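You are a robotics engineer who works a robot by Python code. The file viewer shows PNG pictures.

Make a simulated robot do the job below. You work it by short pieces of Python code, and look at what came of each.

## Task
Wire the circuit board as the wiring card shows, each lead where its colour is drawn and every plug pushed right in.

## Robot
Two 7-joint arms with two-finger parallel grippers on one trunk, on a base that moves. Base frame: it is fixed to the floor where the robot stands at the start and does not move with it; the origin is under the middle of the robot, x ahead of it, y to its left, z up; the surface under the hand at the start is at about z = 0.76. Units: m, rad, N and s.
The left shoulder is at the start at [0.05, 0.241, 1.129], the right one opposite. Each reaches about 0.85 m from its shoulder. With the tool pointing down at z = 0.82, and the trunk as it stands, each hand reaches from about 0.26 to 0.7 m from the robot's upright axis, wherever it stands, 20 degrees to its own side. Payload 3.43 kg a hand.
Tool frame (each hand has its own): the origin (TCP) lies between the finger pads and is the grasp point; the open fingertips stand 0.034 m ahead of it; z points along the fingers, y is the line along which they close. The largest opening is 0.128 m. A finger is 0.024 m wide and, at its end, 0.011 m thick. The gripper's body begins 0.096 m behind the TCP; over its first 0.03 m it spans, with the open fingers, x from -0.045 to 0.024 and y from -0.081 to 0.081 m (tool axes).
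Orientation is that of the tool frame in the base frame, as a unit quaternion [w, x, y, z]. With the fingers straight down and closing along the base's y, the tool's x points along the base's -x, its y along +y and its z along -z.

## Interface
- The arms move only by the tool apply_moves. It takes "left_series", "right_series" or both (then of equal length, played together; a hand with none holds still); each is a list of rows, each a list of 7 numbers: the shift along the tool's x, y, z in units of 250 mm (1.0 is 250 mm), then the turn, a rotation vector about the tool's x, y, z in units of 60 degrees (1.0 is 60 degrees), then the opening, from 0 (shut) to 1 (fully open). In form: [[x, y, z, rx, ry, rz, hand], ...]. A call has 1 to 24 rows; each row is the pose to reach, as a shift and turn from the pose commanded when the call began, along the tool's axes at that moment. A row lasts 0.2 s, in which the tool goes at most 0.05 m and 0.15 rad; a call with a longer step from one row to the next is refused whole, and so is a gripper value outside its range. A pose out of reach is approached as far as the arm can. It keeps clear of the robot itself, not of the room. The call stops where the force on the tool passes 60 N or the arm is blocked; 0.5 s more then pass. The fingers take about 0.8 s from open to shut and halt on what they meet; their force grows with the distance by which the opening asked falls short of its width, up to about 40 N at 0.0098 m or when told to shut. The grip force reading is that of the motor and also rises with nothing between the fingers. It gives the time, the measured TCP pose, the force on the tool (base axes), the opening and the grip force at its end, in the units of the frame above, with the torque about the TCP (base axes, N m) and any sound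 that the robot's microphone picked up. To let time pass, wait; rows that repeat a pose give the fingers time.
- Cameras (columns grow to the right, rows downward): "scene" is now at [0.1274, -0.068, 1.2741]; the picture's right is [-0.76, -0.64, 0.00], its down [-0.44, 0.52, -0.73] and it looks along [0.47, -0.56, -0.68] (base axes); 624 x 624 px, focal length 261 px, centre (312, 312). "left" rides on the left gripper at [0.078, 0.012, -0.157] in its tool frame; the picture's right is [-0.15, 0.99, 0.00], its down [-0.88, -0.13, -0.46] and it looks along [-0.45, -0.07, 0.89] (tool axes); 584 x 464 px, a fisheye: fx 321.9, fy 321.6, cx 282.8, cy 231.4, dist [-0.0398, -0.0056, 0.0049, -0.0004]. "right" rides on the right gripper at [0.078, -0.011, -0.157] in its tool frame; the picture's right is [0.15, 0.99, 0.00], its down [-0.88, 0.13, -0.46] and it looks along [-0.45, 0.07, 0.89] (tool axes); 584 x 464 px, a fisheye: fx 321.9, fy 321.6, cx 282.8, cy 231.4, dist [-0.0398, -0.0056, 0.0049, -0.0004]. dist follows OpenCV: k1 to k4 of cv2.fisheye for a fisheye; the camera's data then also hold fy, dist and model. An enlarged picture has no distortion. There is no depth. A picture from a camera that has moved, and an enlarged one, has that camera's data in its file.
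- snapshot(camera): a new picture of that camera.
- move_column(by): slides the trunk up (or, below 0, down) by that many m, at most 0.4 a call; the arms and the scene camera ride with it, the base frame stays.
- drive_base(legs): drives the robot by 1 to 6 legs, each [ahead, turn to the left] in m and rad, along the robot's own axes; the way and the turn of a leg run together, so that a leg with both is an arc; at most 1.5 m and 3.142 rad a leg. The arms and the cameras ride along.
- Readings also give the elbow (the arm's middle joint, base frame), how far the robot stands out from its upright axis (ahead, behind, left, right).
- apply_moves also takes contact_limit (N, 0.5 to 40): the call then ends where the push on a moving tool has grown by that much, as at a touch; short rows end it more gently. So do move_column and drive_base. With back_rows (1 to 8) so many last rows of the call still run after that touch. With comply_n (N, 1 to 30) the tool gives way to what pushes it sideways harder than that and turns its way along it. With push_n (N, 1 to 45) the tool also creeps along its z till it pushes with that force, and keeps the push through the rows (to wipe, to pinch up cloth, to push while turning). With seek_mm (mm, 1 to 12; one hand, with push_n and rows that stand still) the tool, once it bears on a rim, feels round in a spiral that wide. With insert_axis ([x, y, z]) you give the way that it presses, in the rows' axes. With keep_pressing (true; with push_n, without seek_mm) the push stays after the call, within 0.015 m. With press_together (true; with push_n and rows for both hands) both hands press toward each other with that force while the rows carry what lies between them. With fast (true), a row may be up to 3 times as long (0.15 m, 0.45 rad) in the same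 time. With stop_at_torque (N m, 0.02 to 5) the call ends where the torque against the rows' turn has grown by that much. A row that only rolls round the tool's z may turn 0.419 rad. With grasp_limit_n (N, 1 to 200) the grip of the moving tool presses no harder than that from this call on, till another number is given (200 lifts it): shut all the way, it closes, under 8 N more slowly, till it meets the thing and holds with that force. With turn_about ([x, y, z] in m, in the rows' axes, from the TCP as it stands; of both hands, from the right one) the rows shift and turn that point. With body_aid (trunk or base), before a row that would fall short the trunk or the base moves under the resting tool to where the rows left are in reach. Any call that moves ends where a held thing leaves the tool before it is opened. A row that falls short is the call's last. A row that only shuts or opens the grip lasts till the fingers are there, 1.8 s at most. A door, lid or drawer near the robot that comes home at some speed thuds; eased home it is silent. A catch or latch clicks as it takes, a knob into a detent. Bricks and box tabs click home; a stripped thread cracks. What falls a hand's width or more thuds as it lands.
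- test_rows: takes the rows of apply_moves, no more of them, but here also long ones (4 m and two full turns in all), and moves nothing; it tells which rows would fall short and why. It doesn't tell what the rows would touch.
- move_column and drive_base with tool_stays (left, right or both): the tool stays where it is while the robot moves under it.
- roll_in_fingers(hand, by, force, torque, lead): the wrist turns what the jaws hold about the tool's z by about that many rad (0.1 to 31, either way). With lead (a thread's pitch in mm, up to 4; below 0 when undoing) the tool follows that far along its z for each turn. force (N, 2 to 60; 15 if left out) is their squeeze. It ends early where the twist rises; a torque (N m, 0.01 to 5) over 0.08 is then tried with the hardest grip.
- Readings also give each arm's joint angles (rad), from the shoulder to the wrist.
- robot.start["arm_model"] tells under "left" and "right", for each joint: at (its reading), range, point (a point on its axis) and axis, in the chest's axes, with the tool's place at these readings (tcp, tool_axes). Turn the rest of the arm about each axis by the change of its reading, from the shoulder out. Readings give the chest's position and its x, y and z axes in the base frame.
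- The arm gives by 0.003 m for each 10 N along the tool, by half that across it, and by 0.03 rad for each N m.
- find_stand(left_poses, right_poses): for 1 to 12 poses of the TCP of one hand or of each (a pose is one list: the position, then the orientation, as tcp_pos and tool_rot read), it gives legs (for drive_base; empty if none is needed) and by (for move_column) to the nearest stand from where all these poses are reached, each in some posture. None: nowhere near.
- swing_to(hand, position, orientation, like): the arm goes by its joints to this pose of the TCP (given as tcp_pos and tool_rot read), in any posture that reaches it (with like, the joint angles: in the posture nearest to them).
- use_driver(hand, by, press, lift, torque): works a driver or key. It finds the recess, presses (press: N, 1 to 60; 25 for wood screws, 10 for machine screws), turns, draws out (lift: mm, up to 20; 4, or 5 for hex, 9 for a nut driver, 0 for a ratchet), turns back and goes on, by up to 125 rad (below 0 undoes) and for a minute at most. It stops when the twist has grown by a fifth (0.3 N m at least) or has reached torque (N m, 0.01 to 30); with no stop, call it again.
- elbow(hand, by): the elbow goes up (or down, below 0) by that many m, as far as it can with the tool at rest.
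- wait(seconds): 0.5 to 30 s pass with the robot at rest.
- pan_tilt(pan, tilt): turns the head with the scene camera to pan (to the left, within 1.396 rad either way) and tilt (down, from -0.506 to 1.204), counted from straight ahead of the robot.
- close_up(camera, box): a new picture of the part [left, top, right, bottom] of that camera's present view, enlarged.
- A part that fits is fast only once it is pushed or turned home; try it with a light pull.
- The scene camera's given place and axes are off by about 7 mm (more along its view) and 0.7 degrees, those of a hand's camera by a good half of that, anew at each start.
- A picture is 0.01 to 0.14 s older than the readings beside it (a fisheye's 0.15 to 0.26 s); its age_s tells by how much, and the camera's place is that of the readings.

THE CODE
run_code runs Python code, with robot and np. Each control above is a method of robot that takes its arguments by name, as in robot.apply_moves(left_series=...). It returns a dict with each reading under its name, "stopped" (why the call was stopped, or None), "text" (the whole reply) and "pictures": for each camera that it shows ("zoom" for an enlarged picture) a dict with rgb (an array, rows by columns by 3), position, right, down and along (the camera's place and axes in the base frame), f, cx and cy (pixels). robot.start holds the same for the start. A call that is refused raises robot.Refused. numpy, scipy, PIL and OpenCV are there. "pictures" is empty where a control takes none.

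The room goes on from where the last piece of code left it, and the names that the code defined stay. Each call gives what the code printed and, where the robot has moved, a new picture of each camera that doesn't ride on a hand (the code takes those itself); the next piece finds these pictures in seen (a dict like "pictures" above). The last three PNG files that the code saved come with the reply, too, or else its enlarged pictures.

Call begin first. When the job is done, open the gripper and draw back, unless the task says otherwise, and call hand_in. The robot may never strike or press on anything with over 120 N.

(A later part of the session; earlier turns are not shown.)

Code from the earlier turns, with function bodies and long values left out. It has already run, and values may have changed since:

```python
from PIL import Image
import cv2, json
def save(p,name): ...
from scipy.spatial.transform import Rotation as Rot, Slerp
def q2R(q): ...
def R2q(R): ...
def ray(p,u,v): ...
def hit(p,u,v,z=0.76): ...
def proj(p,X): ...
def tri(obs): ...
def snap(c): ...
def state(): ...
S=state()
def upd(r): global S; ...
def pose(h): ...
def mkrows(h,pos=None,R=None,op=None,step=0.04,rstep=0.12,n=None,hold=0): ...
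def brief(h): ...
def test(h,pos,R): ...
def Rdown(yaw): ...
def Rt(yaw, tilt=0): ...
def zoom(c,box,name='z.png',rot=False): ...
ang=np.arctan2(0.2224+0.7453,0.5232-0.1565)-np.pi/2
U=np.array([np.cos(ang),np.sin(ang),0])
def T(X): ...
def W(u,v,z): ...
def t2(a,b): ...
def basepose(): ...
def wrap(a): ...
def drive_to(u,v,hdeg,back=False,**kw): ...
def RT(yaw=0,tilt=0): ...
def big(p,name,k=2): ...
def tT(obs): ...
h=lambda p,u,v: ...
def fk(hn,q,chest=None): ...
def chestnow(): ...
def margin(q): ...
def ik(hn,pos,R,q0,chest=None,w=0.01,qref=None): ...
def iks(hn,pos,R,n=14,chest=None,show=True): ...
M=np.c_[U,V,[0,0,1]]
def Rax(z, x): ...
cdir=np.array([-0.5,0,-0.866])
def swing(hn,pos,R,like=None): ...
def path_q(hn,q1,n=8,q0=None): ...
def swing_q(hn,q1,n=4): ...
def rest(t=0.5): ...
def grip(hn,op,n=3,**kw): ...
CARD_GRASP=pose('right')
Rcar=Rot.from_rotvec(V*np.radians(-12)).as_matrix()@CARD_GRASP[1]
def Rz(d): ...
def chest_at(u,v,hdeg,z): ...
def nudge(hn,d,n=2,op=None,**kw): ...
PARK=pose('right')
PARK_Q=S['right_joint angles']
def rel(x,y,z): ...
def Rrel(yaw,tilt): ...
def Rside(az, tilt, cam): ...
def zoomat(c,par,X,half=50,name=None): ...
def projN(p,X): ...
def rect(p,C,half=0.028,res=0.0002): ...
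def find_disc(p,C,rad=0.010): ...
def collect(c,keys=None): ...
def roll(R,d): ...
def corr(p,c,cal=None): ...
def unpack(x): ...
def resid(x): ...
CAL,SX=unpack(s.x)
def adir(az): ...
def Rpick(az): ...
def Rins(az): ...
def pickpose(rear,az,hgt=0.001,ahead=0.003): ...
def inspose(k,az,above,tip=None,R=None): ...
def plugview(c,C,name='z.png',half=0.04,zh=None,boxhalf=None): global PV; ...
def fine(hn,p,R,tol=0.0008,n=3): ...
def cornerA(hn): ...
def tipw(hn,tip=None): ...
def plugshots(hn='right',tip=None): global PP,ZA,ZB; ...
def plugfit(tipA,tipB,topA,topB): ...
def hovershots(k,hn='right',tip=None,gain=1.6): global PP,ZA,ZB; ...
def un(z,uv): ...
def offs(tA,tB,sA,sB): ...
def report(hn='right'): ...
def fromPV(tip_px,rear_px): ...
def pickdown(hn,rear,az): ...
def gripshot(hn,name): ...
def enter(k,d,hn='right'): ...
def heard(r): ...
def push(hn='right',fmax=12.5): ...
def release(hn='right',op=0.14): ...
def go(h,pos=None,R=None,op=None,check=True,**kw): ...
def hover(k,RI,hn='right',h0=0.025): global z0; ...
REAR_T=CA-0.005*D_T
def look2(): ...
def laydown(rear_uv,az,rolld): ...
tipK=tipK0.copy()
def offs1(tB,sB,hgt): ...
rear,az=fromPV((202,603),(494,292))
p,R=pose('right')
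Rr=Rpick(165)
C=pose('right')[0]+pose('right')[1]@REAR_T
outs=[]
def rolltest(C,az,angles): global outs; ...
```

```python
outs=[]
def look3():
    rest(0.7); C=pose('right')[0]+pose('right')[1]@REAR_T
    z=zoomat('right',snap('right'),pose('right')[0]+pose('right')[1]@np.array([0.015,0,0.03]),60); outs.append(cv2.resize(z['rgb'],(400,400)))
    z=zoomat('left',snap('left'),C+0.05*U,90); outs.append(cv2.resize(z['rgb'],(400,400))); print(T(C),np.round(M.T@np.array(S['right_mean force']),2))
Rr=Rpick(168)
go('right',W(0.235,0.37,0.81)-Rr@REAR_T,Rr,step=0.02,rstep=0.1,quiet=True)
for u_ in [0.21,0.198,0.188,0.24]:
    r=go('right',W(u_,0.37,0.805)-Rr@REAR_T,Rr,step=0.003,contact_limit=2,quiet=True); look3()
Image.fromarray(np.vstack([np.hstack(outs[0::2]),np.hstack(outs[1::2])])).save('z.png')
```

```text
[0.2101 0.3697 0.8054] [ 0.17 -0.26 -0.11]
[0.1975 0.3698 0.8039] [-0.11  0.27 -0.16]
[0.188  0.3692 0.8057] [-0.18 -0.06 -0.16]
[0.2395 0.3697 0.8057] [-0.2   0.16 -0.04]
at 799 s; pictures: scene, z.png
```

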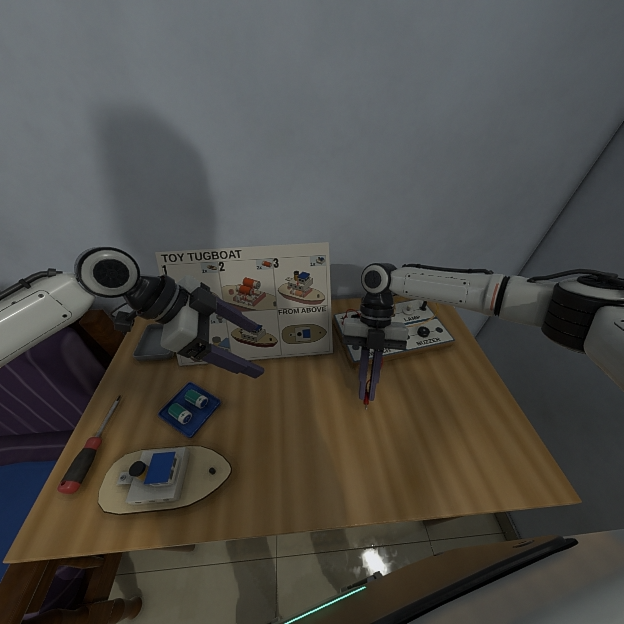

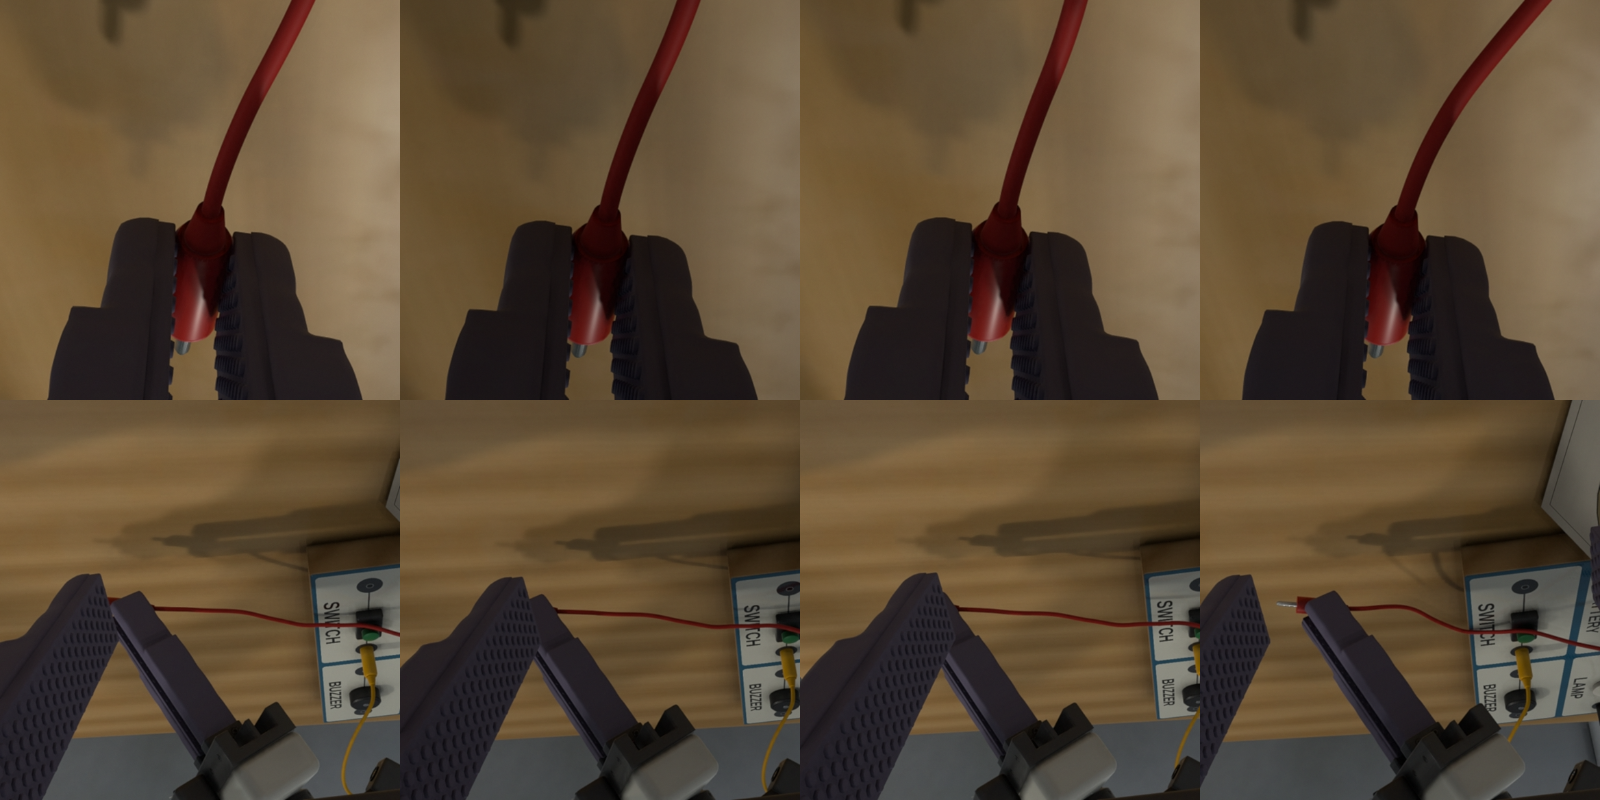

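```python
outs=[]
go('right',W(0.25,0.37,0.84)-Rr@REAR_T,Rr,step=0.012,quiet=True)
for Rr,C in [(Rins(-8),W(0.265,0.37,0.85)),(Rins(6),W(0.32,0.365,0.87)),(Rins(6),W(0.37,0.363,0.865))]:
    go('right',C-Rr@REAR_T,Rr,step=0.012,rstep=0.07,quiet=True); look2(); print(S['right_joint angles'])
Image.fromarray(np.vstack([np.hstack(outs[0::2]),np.hstack(outs[1::2])])).save('z.png')
save(snap('right'),'r.png')
```

```text
[0.984, 0.726, -2.011, 2.232, -0.182, -1.841, -1.012]
[1.173, 0.977, -2.077, 2.246, -0.237, -1.381, -1.157]
[1.244, 0.953, -2.066, 2.112, -0.152, -1.255, -1.164]
at 809 s; pictures: scene, z.png, r.png
```

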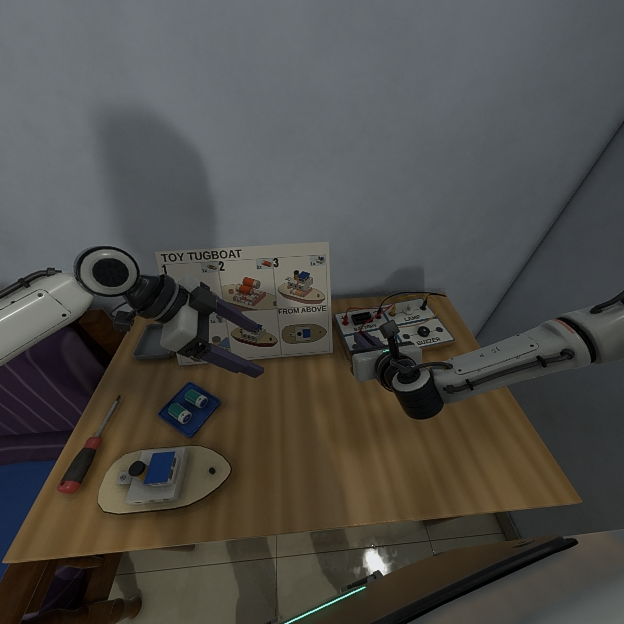

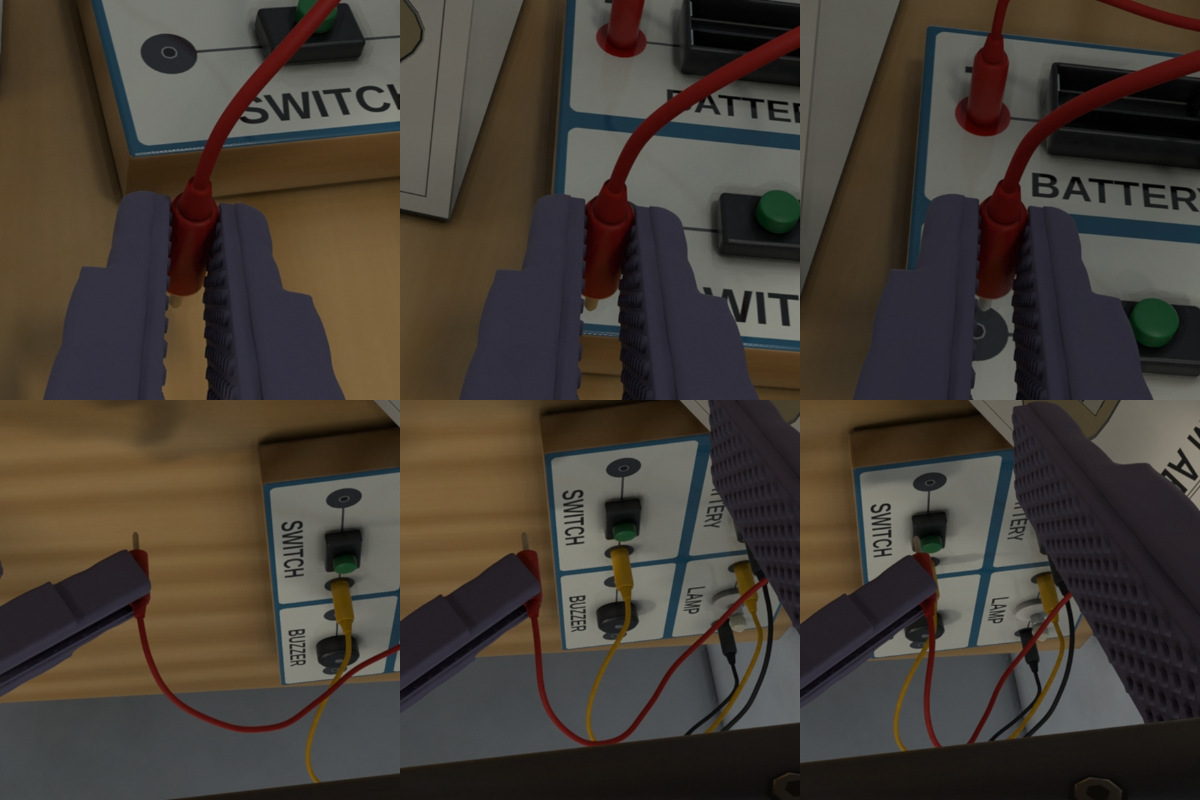

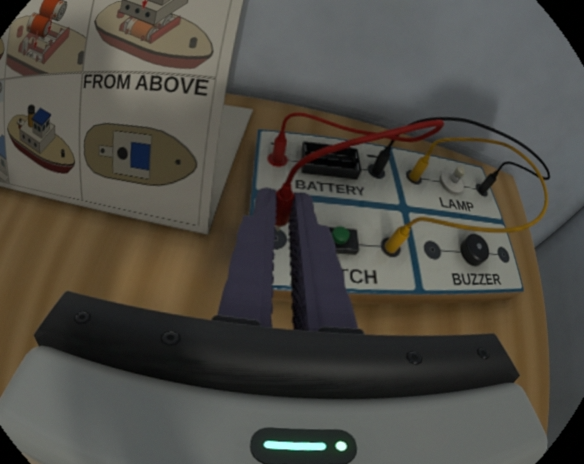

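```python
go('left',W(0.30,0.57,0.94),RT(-72,35),op=1.0,quiet=True)
hover('sl',Rins(6))
```

```text
[1.185, 0.904, -2.063, 1.991, -0.197, -1.199, -1.115]
[403.3 362.5] [380.7 304.8] 
[398.1 402.8] [370.4 492. ]
at 813 s; pictures: scene, za.png, zb.png
```

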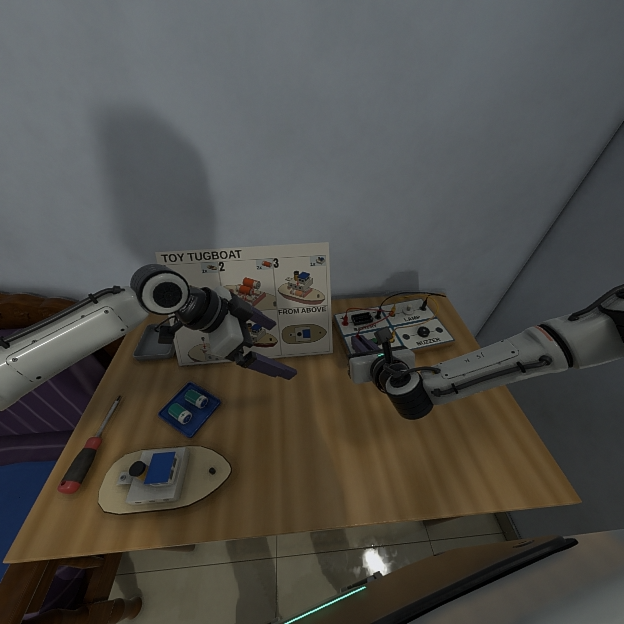

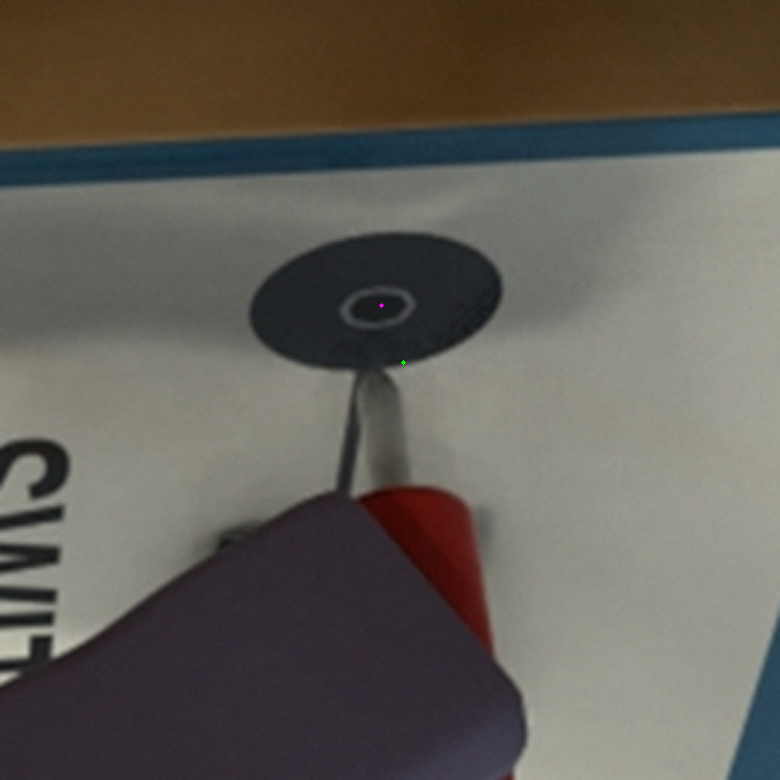

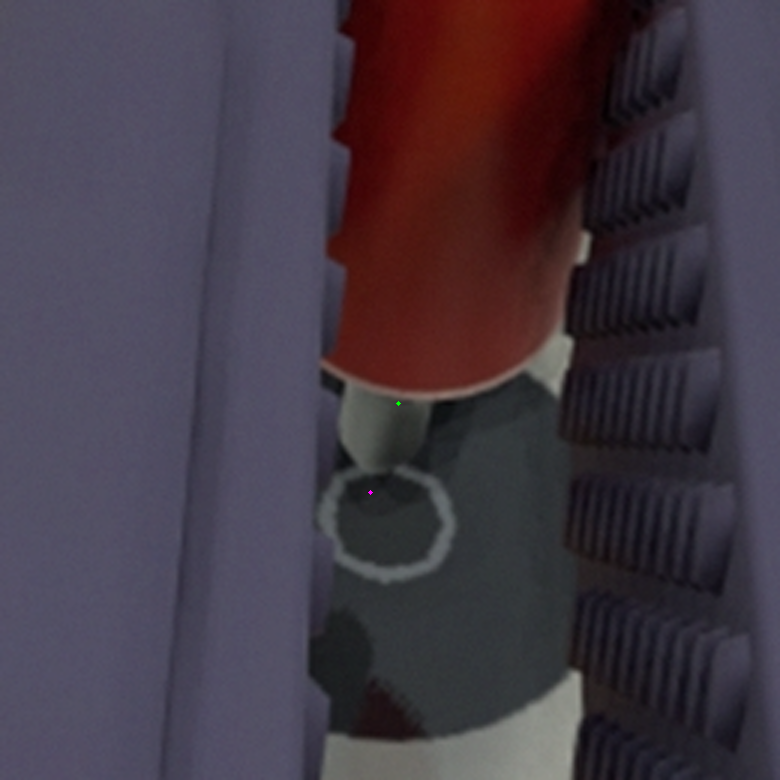

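```python
d=offs((376,369),(377,463),(377,307),(387,523))
enter('sl',d)
```

```text
socket-tip (u,v,z) mm [ 1.14 -0.93 -6.43] res [array([-1.9, -0.8]), array([ 1., -4.])] [array([-1.7, -0.7]), array([ 0.8, -3.5])] socket [0.3818 0.3623 0.7912] tip tool [-0.025   0.0004  0.0469]
dz -2.8 T [353.1 360.9 840.8] F [-0.  -0.1 -0.1] w 0.0097
dz -11.6 T [353.7 359.8 832. ] F [-0.6 -1.5  2.7] w 0.0097
[377.3 252.6] [379.5 306.3] 
[399.7 569.1] [368.7 499.7]
at 817 s; pictures: scene, za.png, zb.png
```

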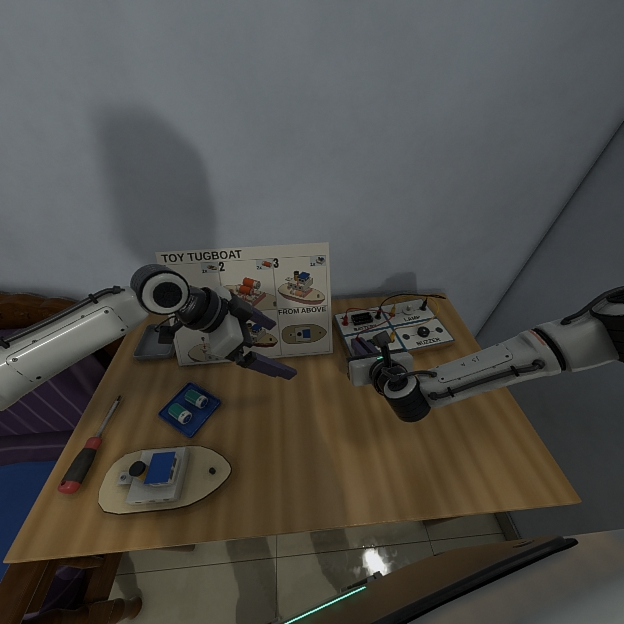

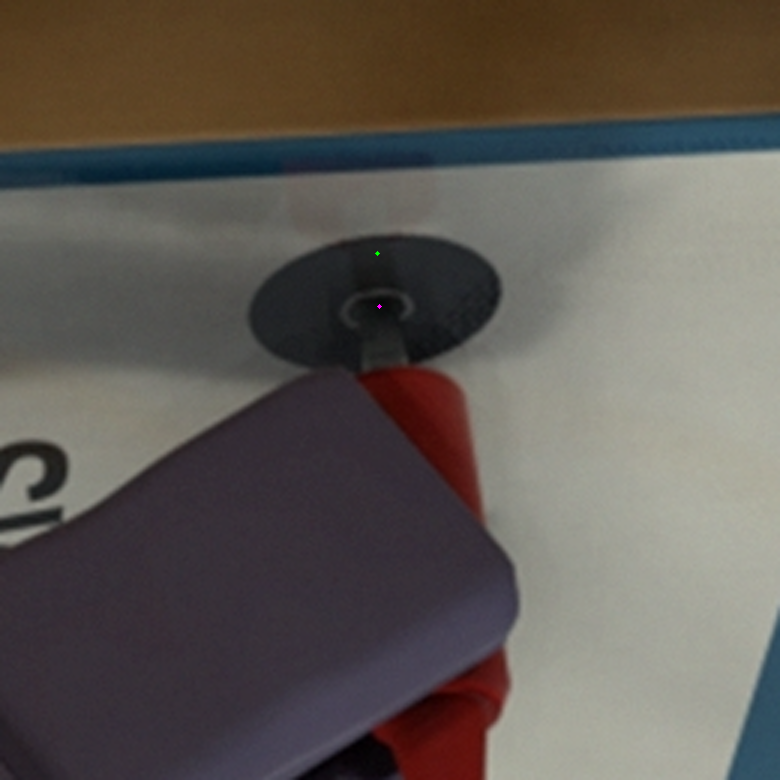

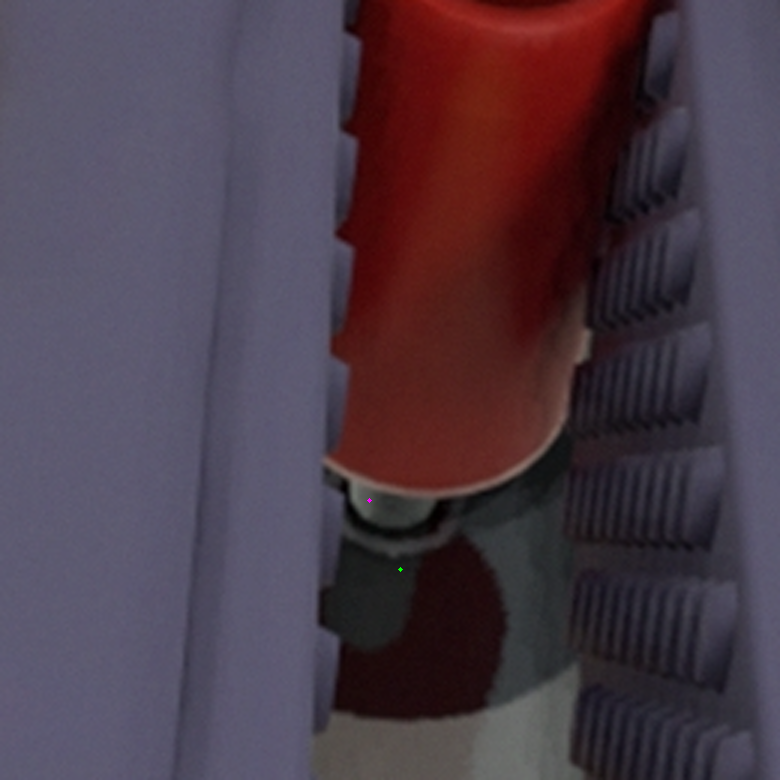

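```python
ok=push()
if ok: release()
hovershots('sl',tip=tipK); save(snap('right'),'r.png')
```

```text
dz -13.5 T [353.8 359.6 830.1] F [ 0.6 -0.5  2.3] w 0.0097
dz -16.1 T [355.3 360.5 827.5] F [ 0.  -0.5  4.4] w 0.0097
dz -17.1 T [353.6 360.5 826.5] F [-1.5 -1.1  7.1] w 0.0097
dz -22.6 T [352.6 360.8 821. ] F [-2.6 -1.   5.8] w 0.0097
['heard: snap']
dz -22.8 T [352.4 360.9 820.8] F [-3.2 -2.5 12.1] w 0.0097
dz -23.1 T [352.2 360.8 820.5] F [-4.2 -2.8 17. ] w 0.0097
dz -22.8 T [352.5 360.8 820.8] F [-2.3 -1.8  9.3] w 0.0097
right pos [ 0.6144 -0.5326  0.8209] q [0.066, 0.863, -0.113, 0.488] F [0.1, 0.6, -0.2] w 0.0177 g 0.1 t 829.1
[-68.6 487. ] [379.8 305.4] 
[355.3 985.1] [372.3 493.3]
at 832 s; pictures: scene, za.png, zb.png, r.png
```

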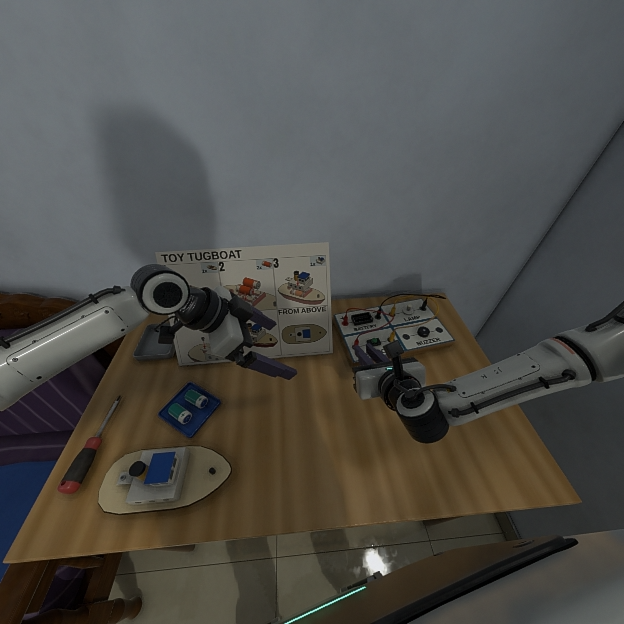

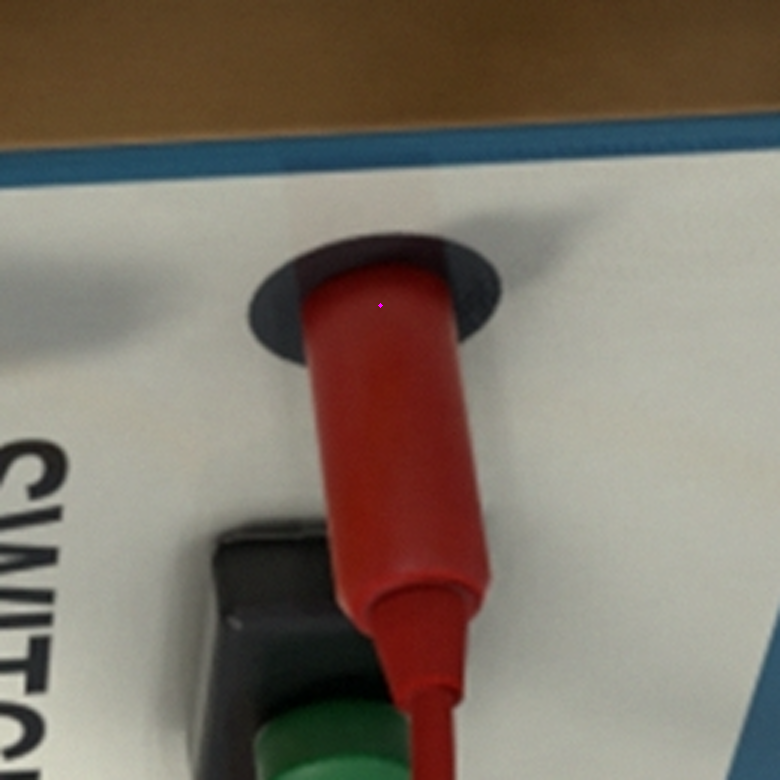

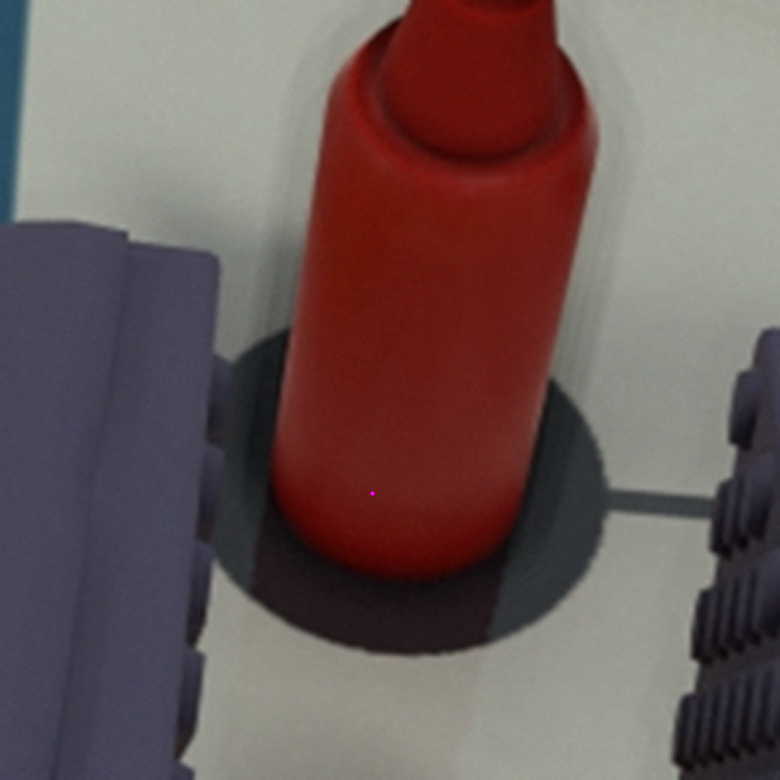

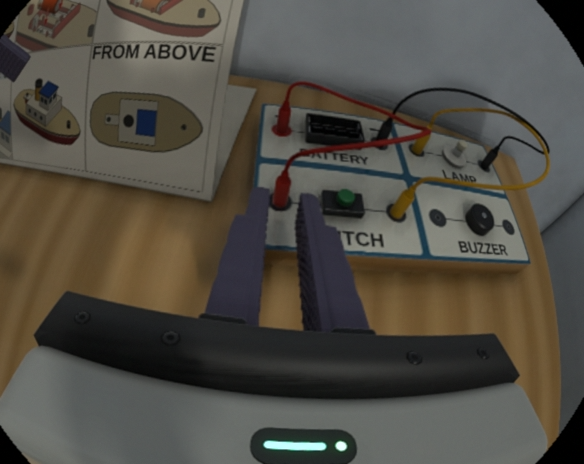

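```python
go('left',W(0.20,0.80,1.03),RT(-30,35),quiet=True)
p,R=pose('right'); go('right',p-0.02*U+[0,0,0.06],step=0.02,quiet=True)
go('right',W(0.33,0.255,0.92),roll(RT(9,62),180),quiet=True); rest()
F1=snap('right'); zoomat('right',F1,W(0.45,0.245,0.81),150,'z.png')
tiles=[]
for k in ['bp','bm','ll','lr','sl','sr']:
    z=corr(zoomat('right',F1,SX[k]+[0,0,0.012],49),'right'); u,v=proj(z,SX[k]+[0,0,0.016]); u=int(np.clip(u-130,0,324)); v=int(np.clip(v-130,0,324))
    im=cv2.resize(np.clip(z['rgb'][v:v+260,u:u+260]*1.4,0,255).astype(np.uint8),(400,400)); cv2.putText(im,k,(8,24),0,0.8,(0,255,0),2); tiles.append(im)
Image.fromarray(np.vstack([np.hstack(tiles[:3]),np.hstack(tiles[3:])])).save('t.png')
```

```text
at 837 s; pictures: scene, z.png, t.png
```

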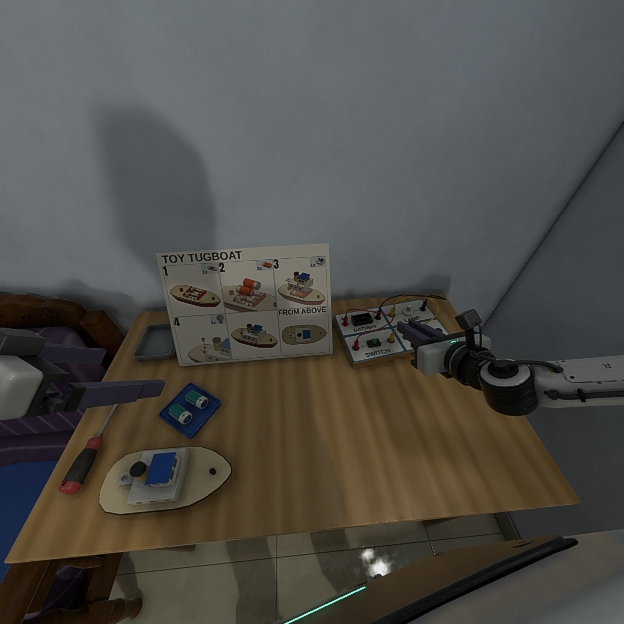

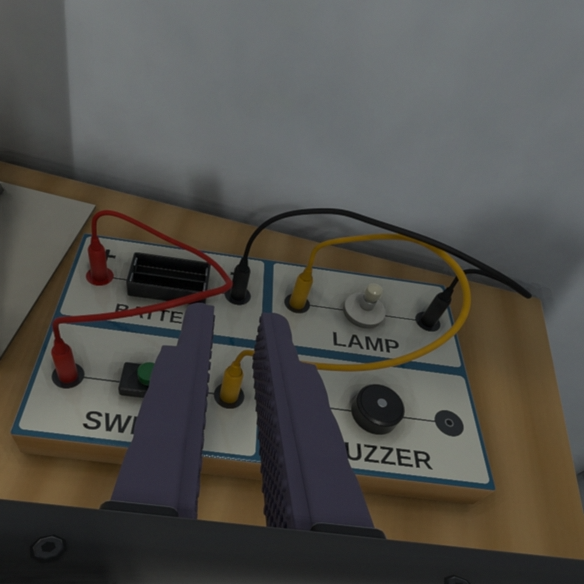

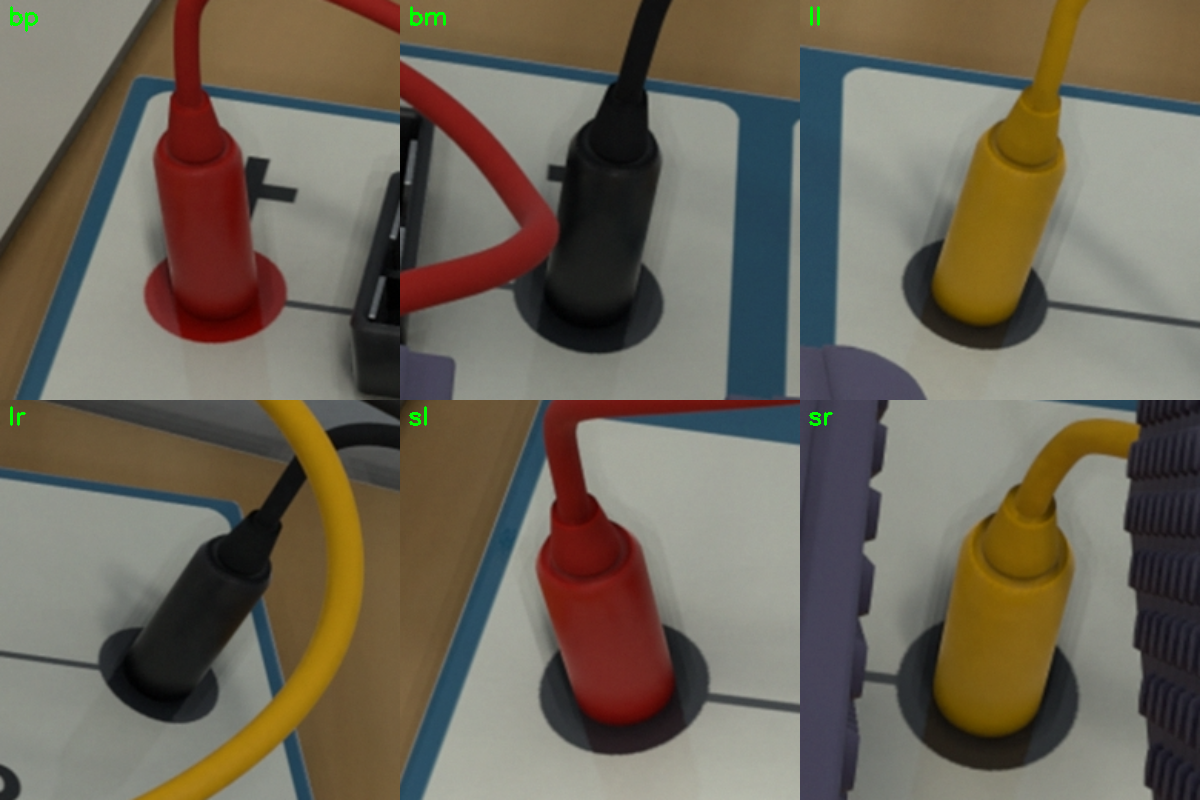

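```python
p,R=pose('right'); go('right',p-0.02*U+[0,0,0.05],step=0.02,quiet=True)
upd(robot.drive_base(legs=[[-0.12,0]]))
go('right',rel(0.55,-0.24,1.0),roll(Rrel(0,50),180),op=0.45,quiet=True); print(S['right_joint angles'])
upd(robot.elbow(hand='right',by=-0.25)); print(S['right_joint angles'],S['stands out'])
go('left',rel(0.52,0.25,1.02),Rrel(0,45),op=0.5,quiet=True)
upd(robot.elbow(hand='left',by=-0.2)); print(S['left_joint angles'],S['stands out'],T(basepose()[0]))
```

```text
[1.539, 1.014, -1.822, 2.136, 0.513, -1.103, -1.676]
[0.358, 0.447, -0.295, 2.14, 0.222, -1.506, -2.67] [0.583, 0.28, 0.592, 0.436]
[0.374, 0.428, -0.194, 2.238, 0.304, -1.721, 0.412] [0.583, 0.28, 0.43, 0.436] [-0.3183  0.4796  0.    ]
at 847 s; pictures: scene
```

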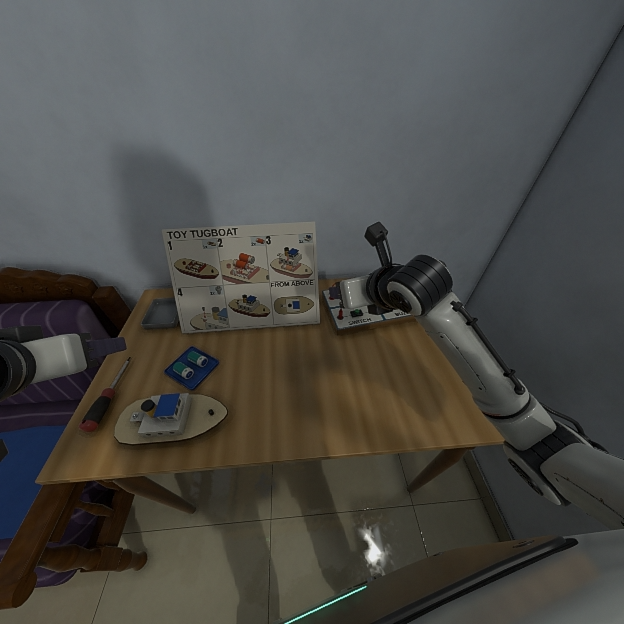

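```python
drive_to(-0.729,0.86,-43,back=True)
drive_to(-0.729,1.134,90)
upd(robot.pan_tilt(pan=-0.25,tilt=0.85))
print(T(PARK[0]),PARK_Q,S['right_joint angles'])
pre=PARK[0]-0.075*(M@cdir)
iks('right',pre+[0,0,0.1],PARK[1],n=10)
```

```text
base [-0.7308  0.8587  0.    ] -42.9 t 852.9
base [-0.7369  1.1308  0.    ] 91.6 t 860.7
[-0.3564  1.6297  0.7037] [1.011, 0.974, -1.892, 1.087, -0.386, 0.487, -0.717] [0.36, 0.45, -0.3, 2.138, 0.222, -1.504, -2.663]
   [ 0.4   1.26 -0.64  1.41 -1.24  0.94 -0.11] m 1.07 elbow [-0.21  1.25  1.14]
   [ 1.54  0.1   2.12  1.41 -1.2  -1.53  1.64] m 0.45 elbow [-0.46  1.5   1.21]
   [ 1.59  0.13  2.18  1.41  1.88  1.47 -1.52] m 0.38 elbow [-0.45  1.49  1.22]
   [ 0.9   1.35 -1.32  1.41  2.15 -0.79  2.94] m 0.06 elbow [-0.2   1.27  1.18]
   [ 0.27  0.55  0.41  1.41  1.01 -1.67  2.95] m 0.05 elbow [-0.33  1.28  0.98]
at 862 s; pictures: scene
```

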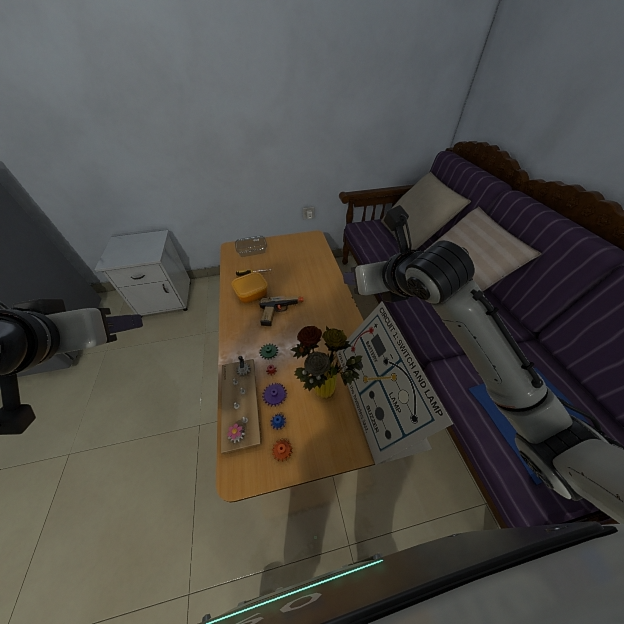

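```python
ph=pre+[0,0,0.2]
qc,e=ik('right',ph,PARK[1],np.array([1.5,1.25,-1.7,1.5,-1.0,1.0,-0.1]),qref=np.array([1.5,1.25,-1.7,1.5,-1.0,1.0,-0.1])); print(qc,e)
path_q('right',qc,6)
```

```text
[ 1.4913  1.4655 -1.7123  1.547  -1.0172  0.939  -0.0324] 1.583921059745618e-05
0.0 tcp [-0.52  1.69  1.  ] wrist [-0.51  1.51  1.15] elbow [-0.37  1.31  0.97]
0.17 tcp [-0.53  1.76  1.09] wrist [-0.52  1.53  1.15] elbow [-0.33  1.34  1.02]
0.33 tcp [-0.56  1.79  1.16] wrist [-0.51  1.56  1.15] elbow [-0.29  1.36  1.07]
0.5 tcp [-0.57  1.78  1.17] wrist [-0.46  1.58  1.15] elbow [-0.26  1.35  1.12]
0.67 tcp [-0.55  1.76  1.13] wrist [-0.39  1.59  1.15] elbow [-0.23  1.33  1.17]
0.83 tcp [-0.45  1.72  1.04] wrist [-0.3   1.58  1.16] elbow [-0.21  1.3   1.2 ]
1.0 tcp [-0.32  1.63  0.97] wrist [-0.21  1.54  1.16] elbow [-0.2   1.25  1.22]
at 862 s; pictures: none, as the robot has not moved
```

```python
swing_q('right',qc,3)
go('right',pre,PARK[1],op=0.35,step=0.025); rest(); print(S['right_joint angles'])
C1=snap('right'); big(C1,'c1.png')
```

```text
right pos [0.2708 1.1232 1.1631] q [-0.528, 0.561, 0.396, 0.5] F [0.7, -0.5, 0.5] w 0.0578 g 0.2 t 863.8
[1.1, 0.932, -1.25, 1.934, -0.326, -0.761, -1.365]
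right pos [0.2703 1.0981 1.1253] q [0.6, -0.497, -0.549, -0.303] F [0.3, 0.4, 0.0] w 0.0578 g 0.1 t 865.6
[1.096, 1.119, -1.218, 1.742, -0.672, 0.124, -0.85]
right pos [0.437  0.8909 0.9674] q [-0.318, 0.806, 0.5, 0.007] F [0.3, -0.6, -0.6] w 0.0578 g 0.1 t 867.4
[1.347, 1.47, -1.55, 1.55, -1.038, 0.955, -0.019]
right pos [0.4346 0.8906 0.769 ] q [-0.32, 0.805, 0.5, 0.006] F [-0.6, 0.1, -0.2] w 0.0448 g 0.0 t 869.4
[0.967, 1.168, -1.67, 1.159, -0.62, 0.635, -0.571]
at 870 s; pictures: scene, c1.png
```

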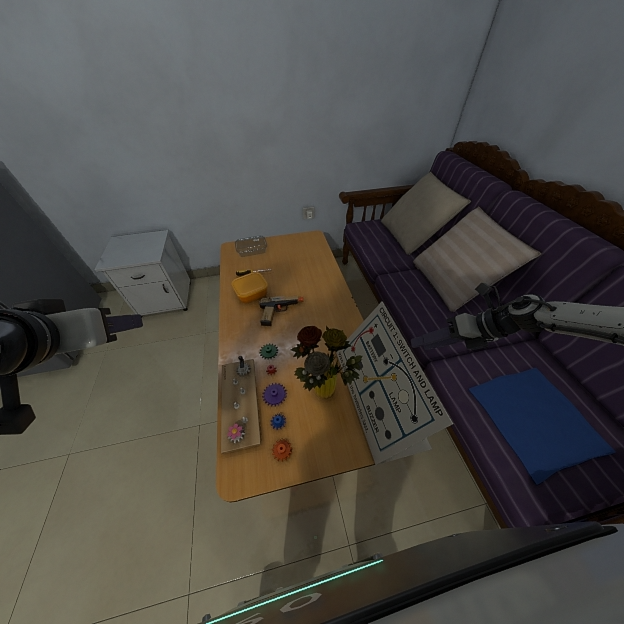

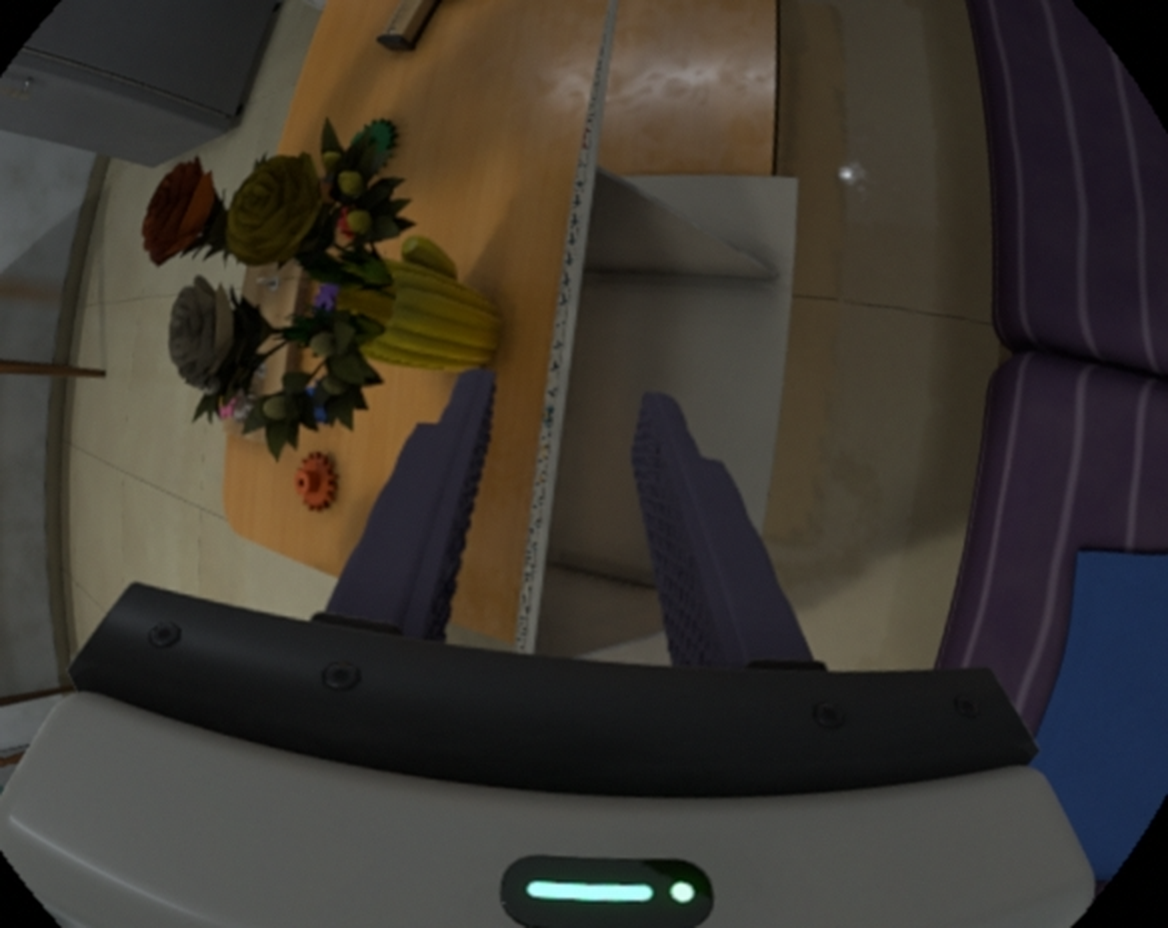

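```python
go('right',PARK[0],PARK[1],step=0.01,contact_limit=3,quiet=True); rest(); brief('right')
grip('right',0.14); zoom('right',[220,150,340,270],'z.png')
grip('right',0.0); rest(1.0); print(S['right_mean force'],S['right_moment'])
G2=pose('right'); print(T(G2[0])-T(PARK[0]))
if S['right_width']>0.0015:
    go('right',G2[0]+[0,0,0.035],step=0.006,contact_limit=8,quiet=True); rest(1.0); print(S['right_mean force'])
    save(snap('right'),'r.png')
```

```text
right pos [0.4006 0.907  0.7038] q [-0.318, 0.806, 0.5, 0.006] F [0.3, -0.5, 0.6] w 0.0448 g 0.1 t 873.8
right pos [0.4006 0.907  0.7038] q [-0.318, 0.806, 0.5, 0.006] F [-0.6, -0.2, 0.4] w 0.018 g 0.0 t 875.4
right pos [0.4006 0.9071 0.704 ] q [-0.318, 0.805, 0.5, 0.008] F [-0.7, 1.4, 0.4] w 0.0029 g 40.4 t 876.9
[-0.51, 0.3, 0.95] [-0.03, -0.13, 0.05]
[-0.0014  0.0014  0.0003]
[-0.19, 0.27, -2.73]
at 881 s; pictures: scene, z.png, r.png
```

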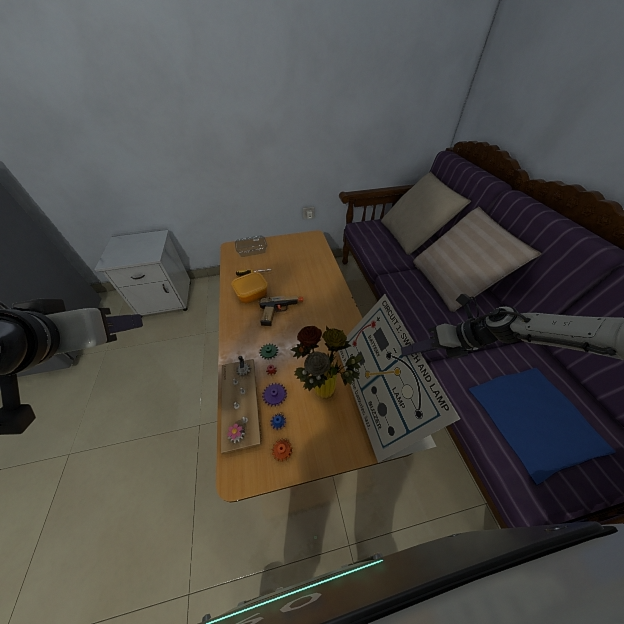

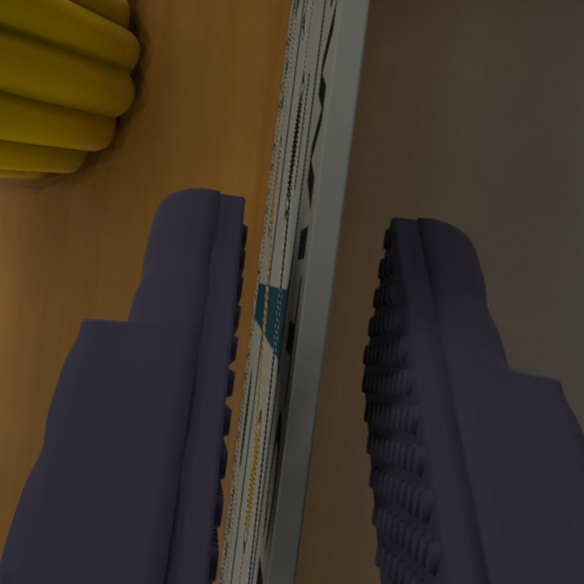

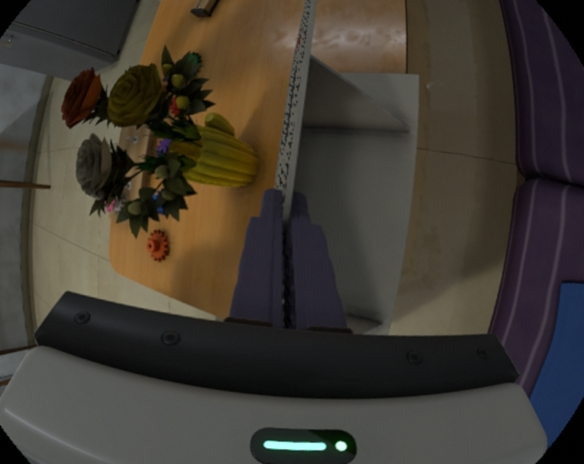

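```python
go('right',W(-0.29,1.63,0.76),step=0.012,quiet=True)
go('right',W(-0.29,1.63,1.04),step=0.02,quiet=True)
go('right',W(-0.42,1.61,1.12),Rcar,step=0.02,rstep=0.05,quiet=True); print(S['right_joint angles'])
go('left',rel(0.50,0.33,1.04),quiet=True)
upd(robot.drive_base(legs=[[-0.26,0]]))
hd=np.degrees(wrap(basepose()[1]-ang))
go('right',rel(0.44,-0.16,1.16),Rz(hd)@Rcar,step=0.02,rstep=0.07); rest(); print(S['right_joint angles'],S['stands out'],S['right_elbow'],T(basepose()[0]))
save(snap('right'),'r.png')
```

```text
[1.674, 1.382, -1.374, 1.95, -1.422, 1.339, 0.67]
right pos [0.0769 0.6868 1.1599] q [-0.213, 0.19, 0.951, -0.119] F [-0.4, -0.2, -1.9] w 0.0029 g 39.6 t 896.6
[1.67, 0.731, -1.281, 1.484, -1.014, 1.829, -0.581] [0.563, 0.28, 0.475, 0.504] [0.2862, 0.4612, 1.2629] [-0.7287  0.8662  0.    ]
at 897 s; pictures: scene, r.png
```

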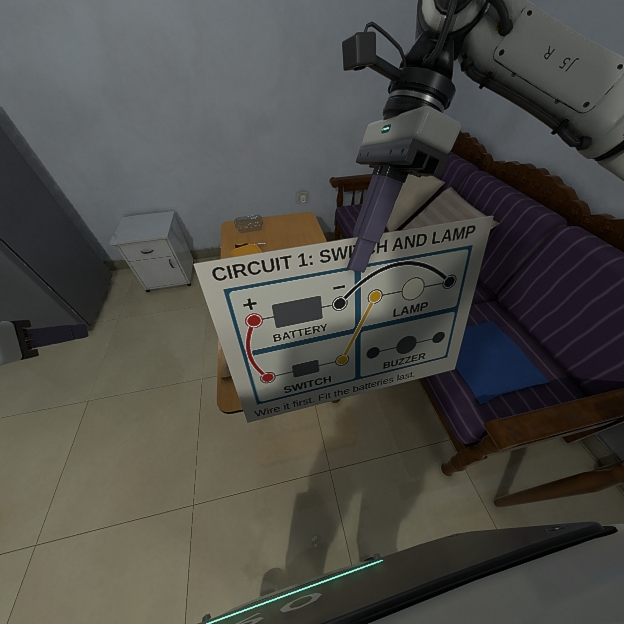

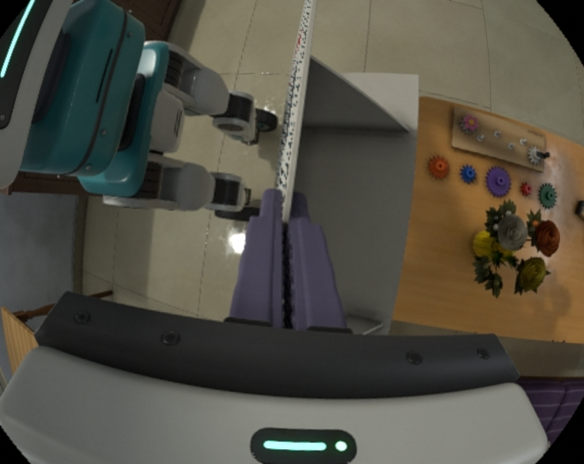

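```python
drive_to(-0.31,0.555,0)
upd(robot.drive_base(legs=[[float(-0.215-T(basepose()[0])[0]),0]])); print(T(basepose()[0]),np.degrees(wrap(basepose()[1]-ang)))
upd(robot.pan_tilt(pan=-0.3,tilt=0.75)); brief('right'); print(T(pose('right')[0]))
save(snap('right'),'r.png')
```

```text
base [-0.294   0.5807  0.    ] 3.5 t 907.2
[-0.2205  0.5846  0.    ] 3.335772857089306
right pos [ 0.5352 -0.409   1.1596] q [-0.237, 0.798, 0.55, 0.063] F [-0.7, 0.4, -3.2] w 0.0029 g 39.9 t 909.6
[0.2346 0.4482 1.1596]
at 910 s; pictures: scene, r.png
```

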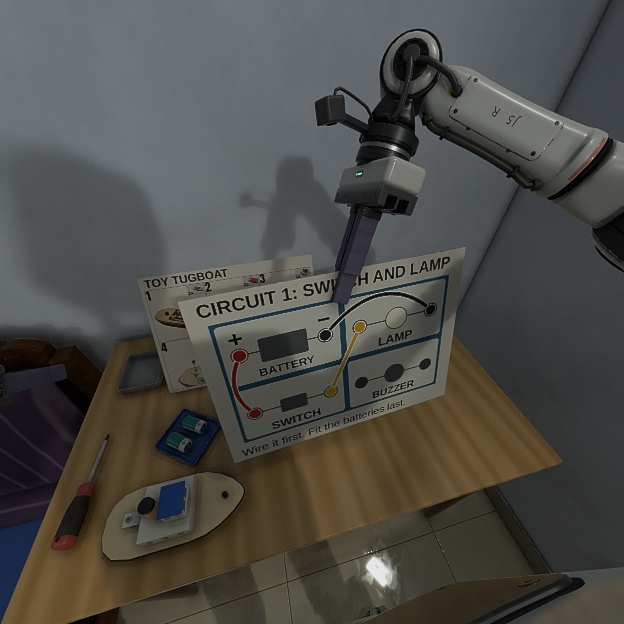

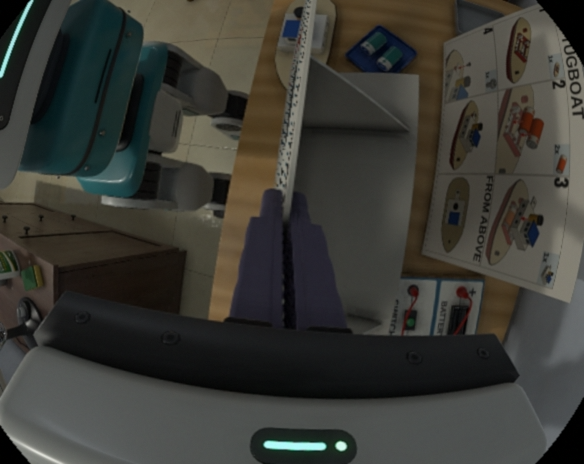

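```python
go('right',CARD_GRASP[0]+[0,0,0.12],Rcar,step=0.015,quiet=True)
go('right',CARD_GRASP[0]+[0,0,0.03],CARD_GRASP[1],step=0.012,rstep=0.04,quiet=True); rest(); print(S['right_joint angles'])
go('right',CARD_GRASP[0]-[0,0,0.008],CARD_GRASP[1],step=0.003,contact_limit=2.5,quiet=True); rest(1.0)
print(T(pose('right')[0])-T(CARD_GRASP[0]),S['right_mean force'],S['right_moment'])
big(snap('right'),'c1.png')
```

```text
[1.48, 0.929, -1.414, 1.199, -1.068, 1.939, -1.016]
STOPPED: stopped in row 12 (right hand): the force on the tool changed by as much as was asked; the commanded pose now lies on the row's line, as far along as the tool got
[0.002  0.0001 0.0022] [0.12, 0.19, -2.89] [-0.07, -0.11, -0.02]
at 919 s; pictures: scene, c1.png
```

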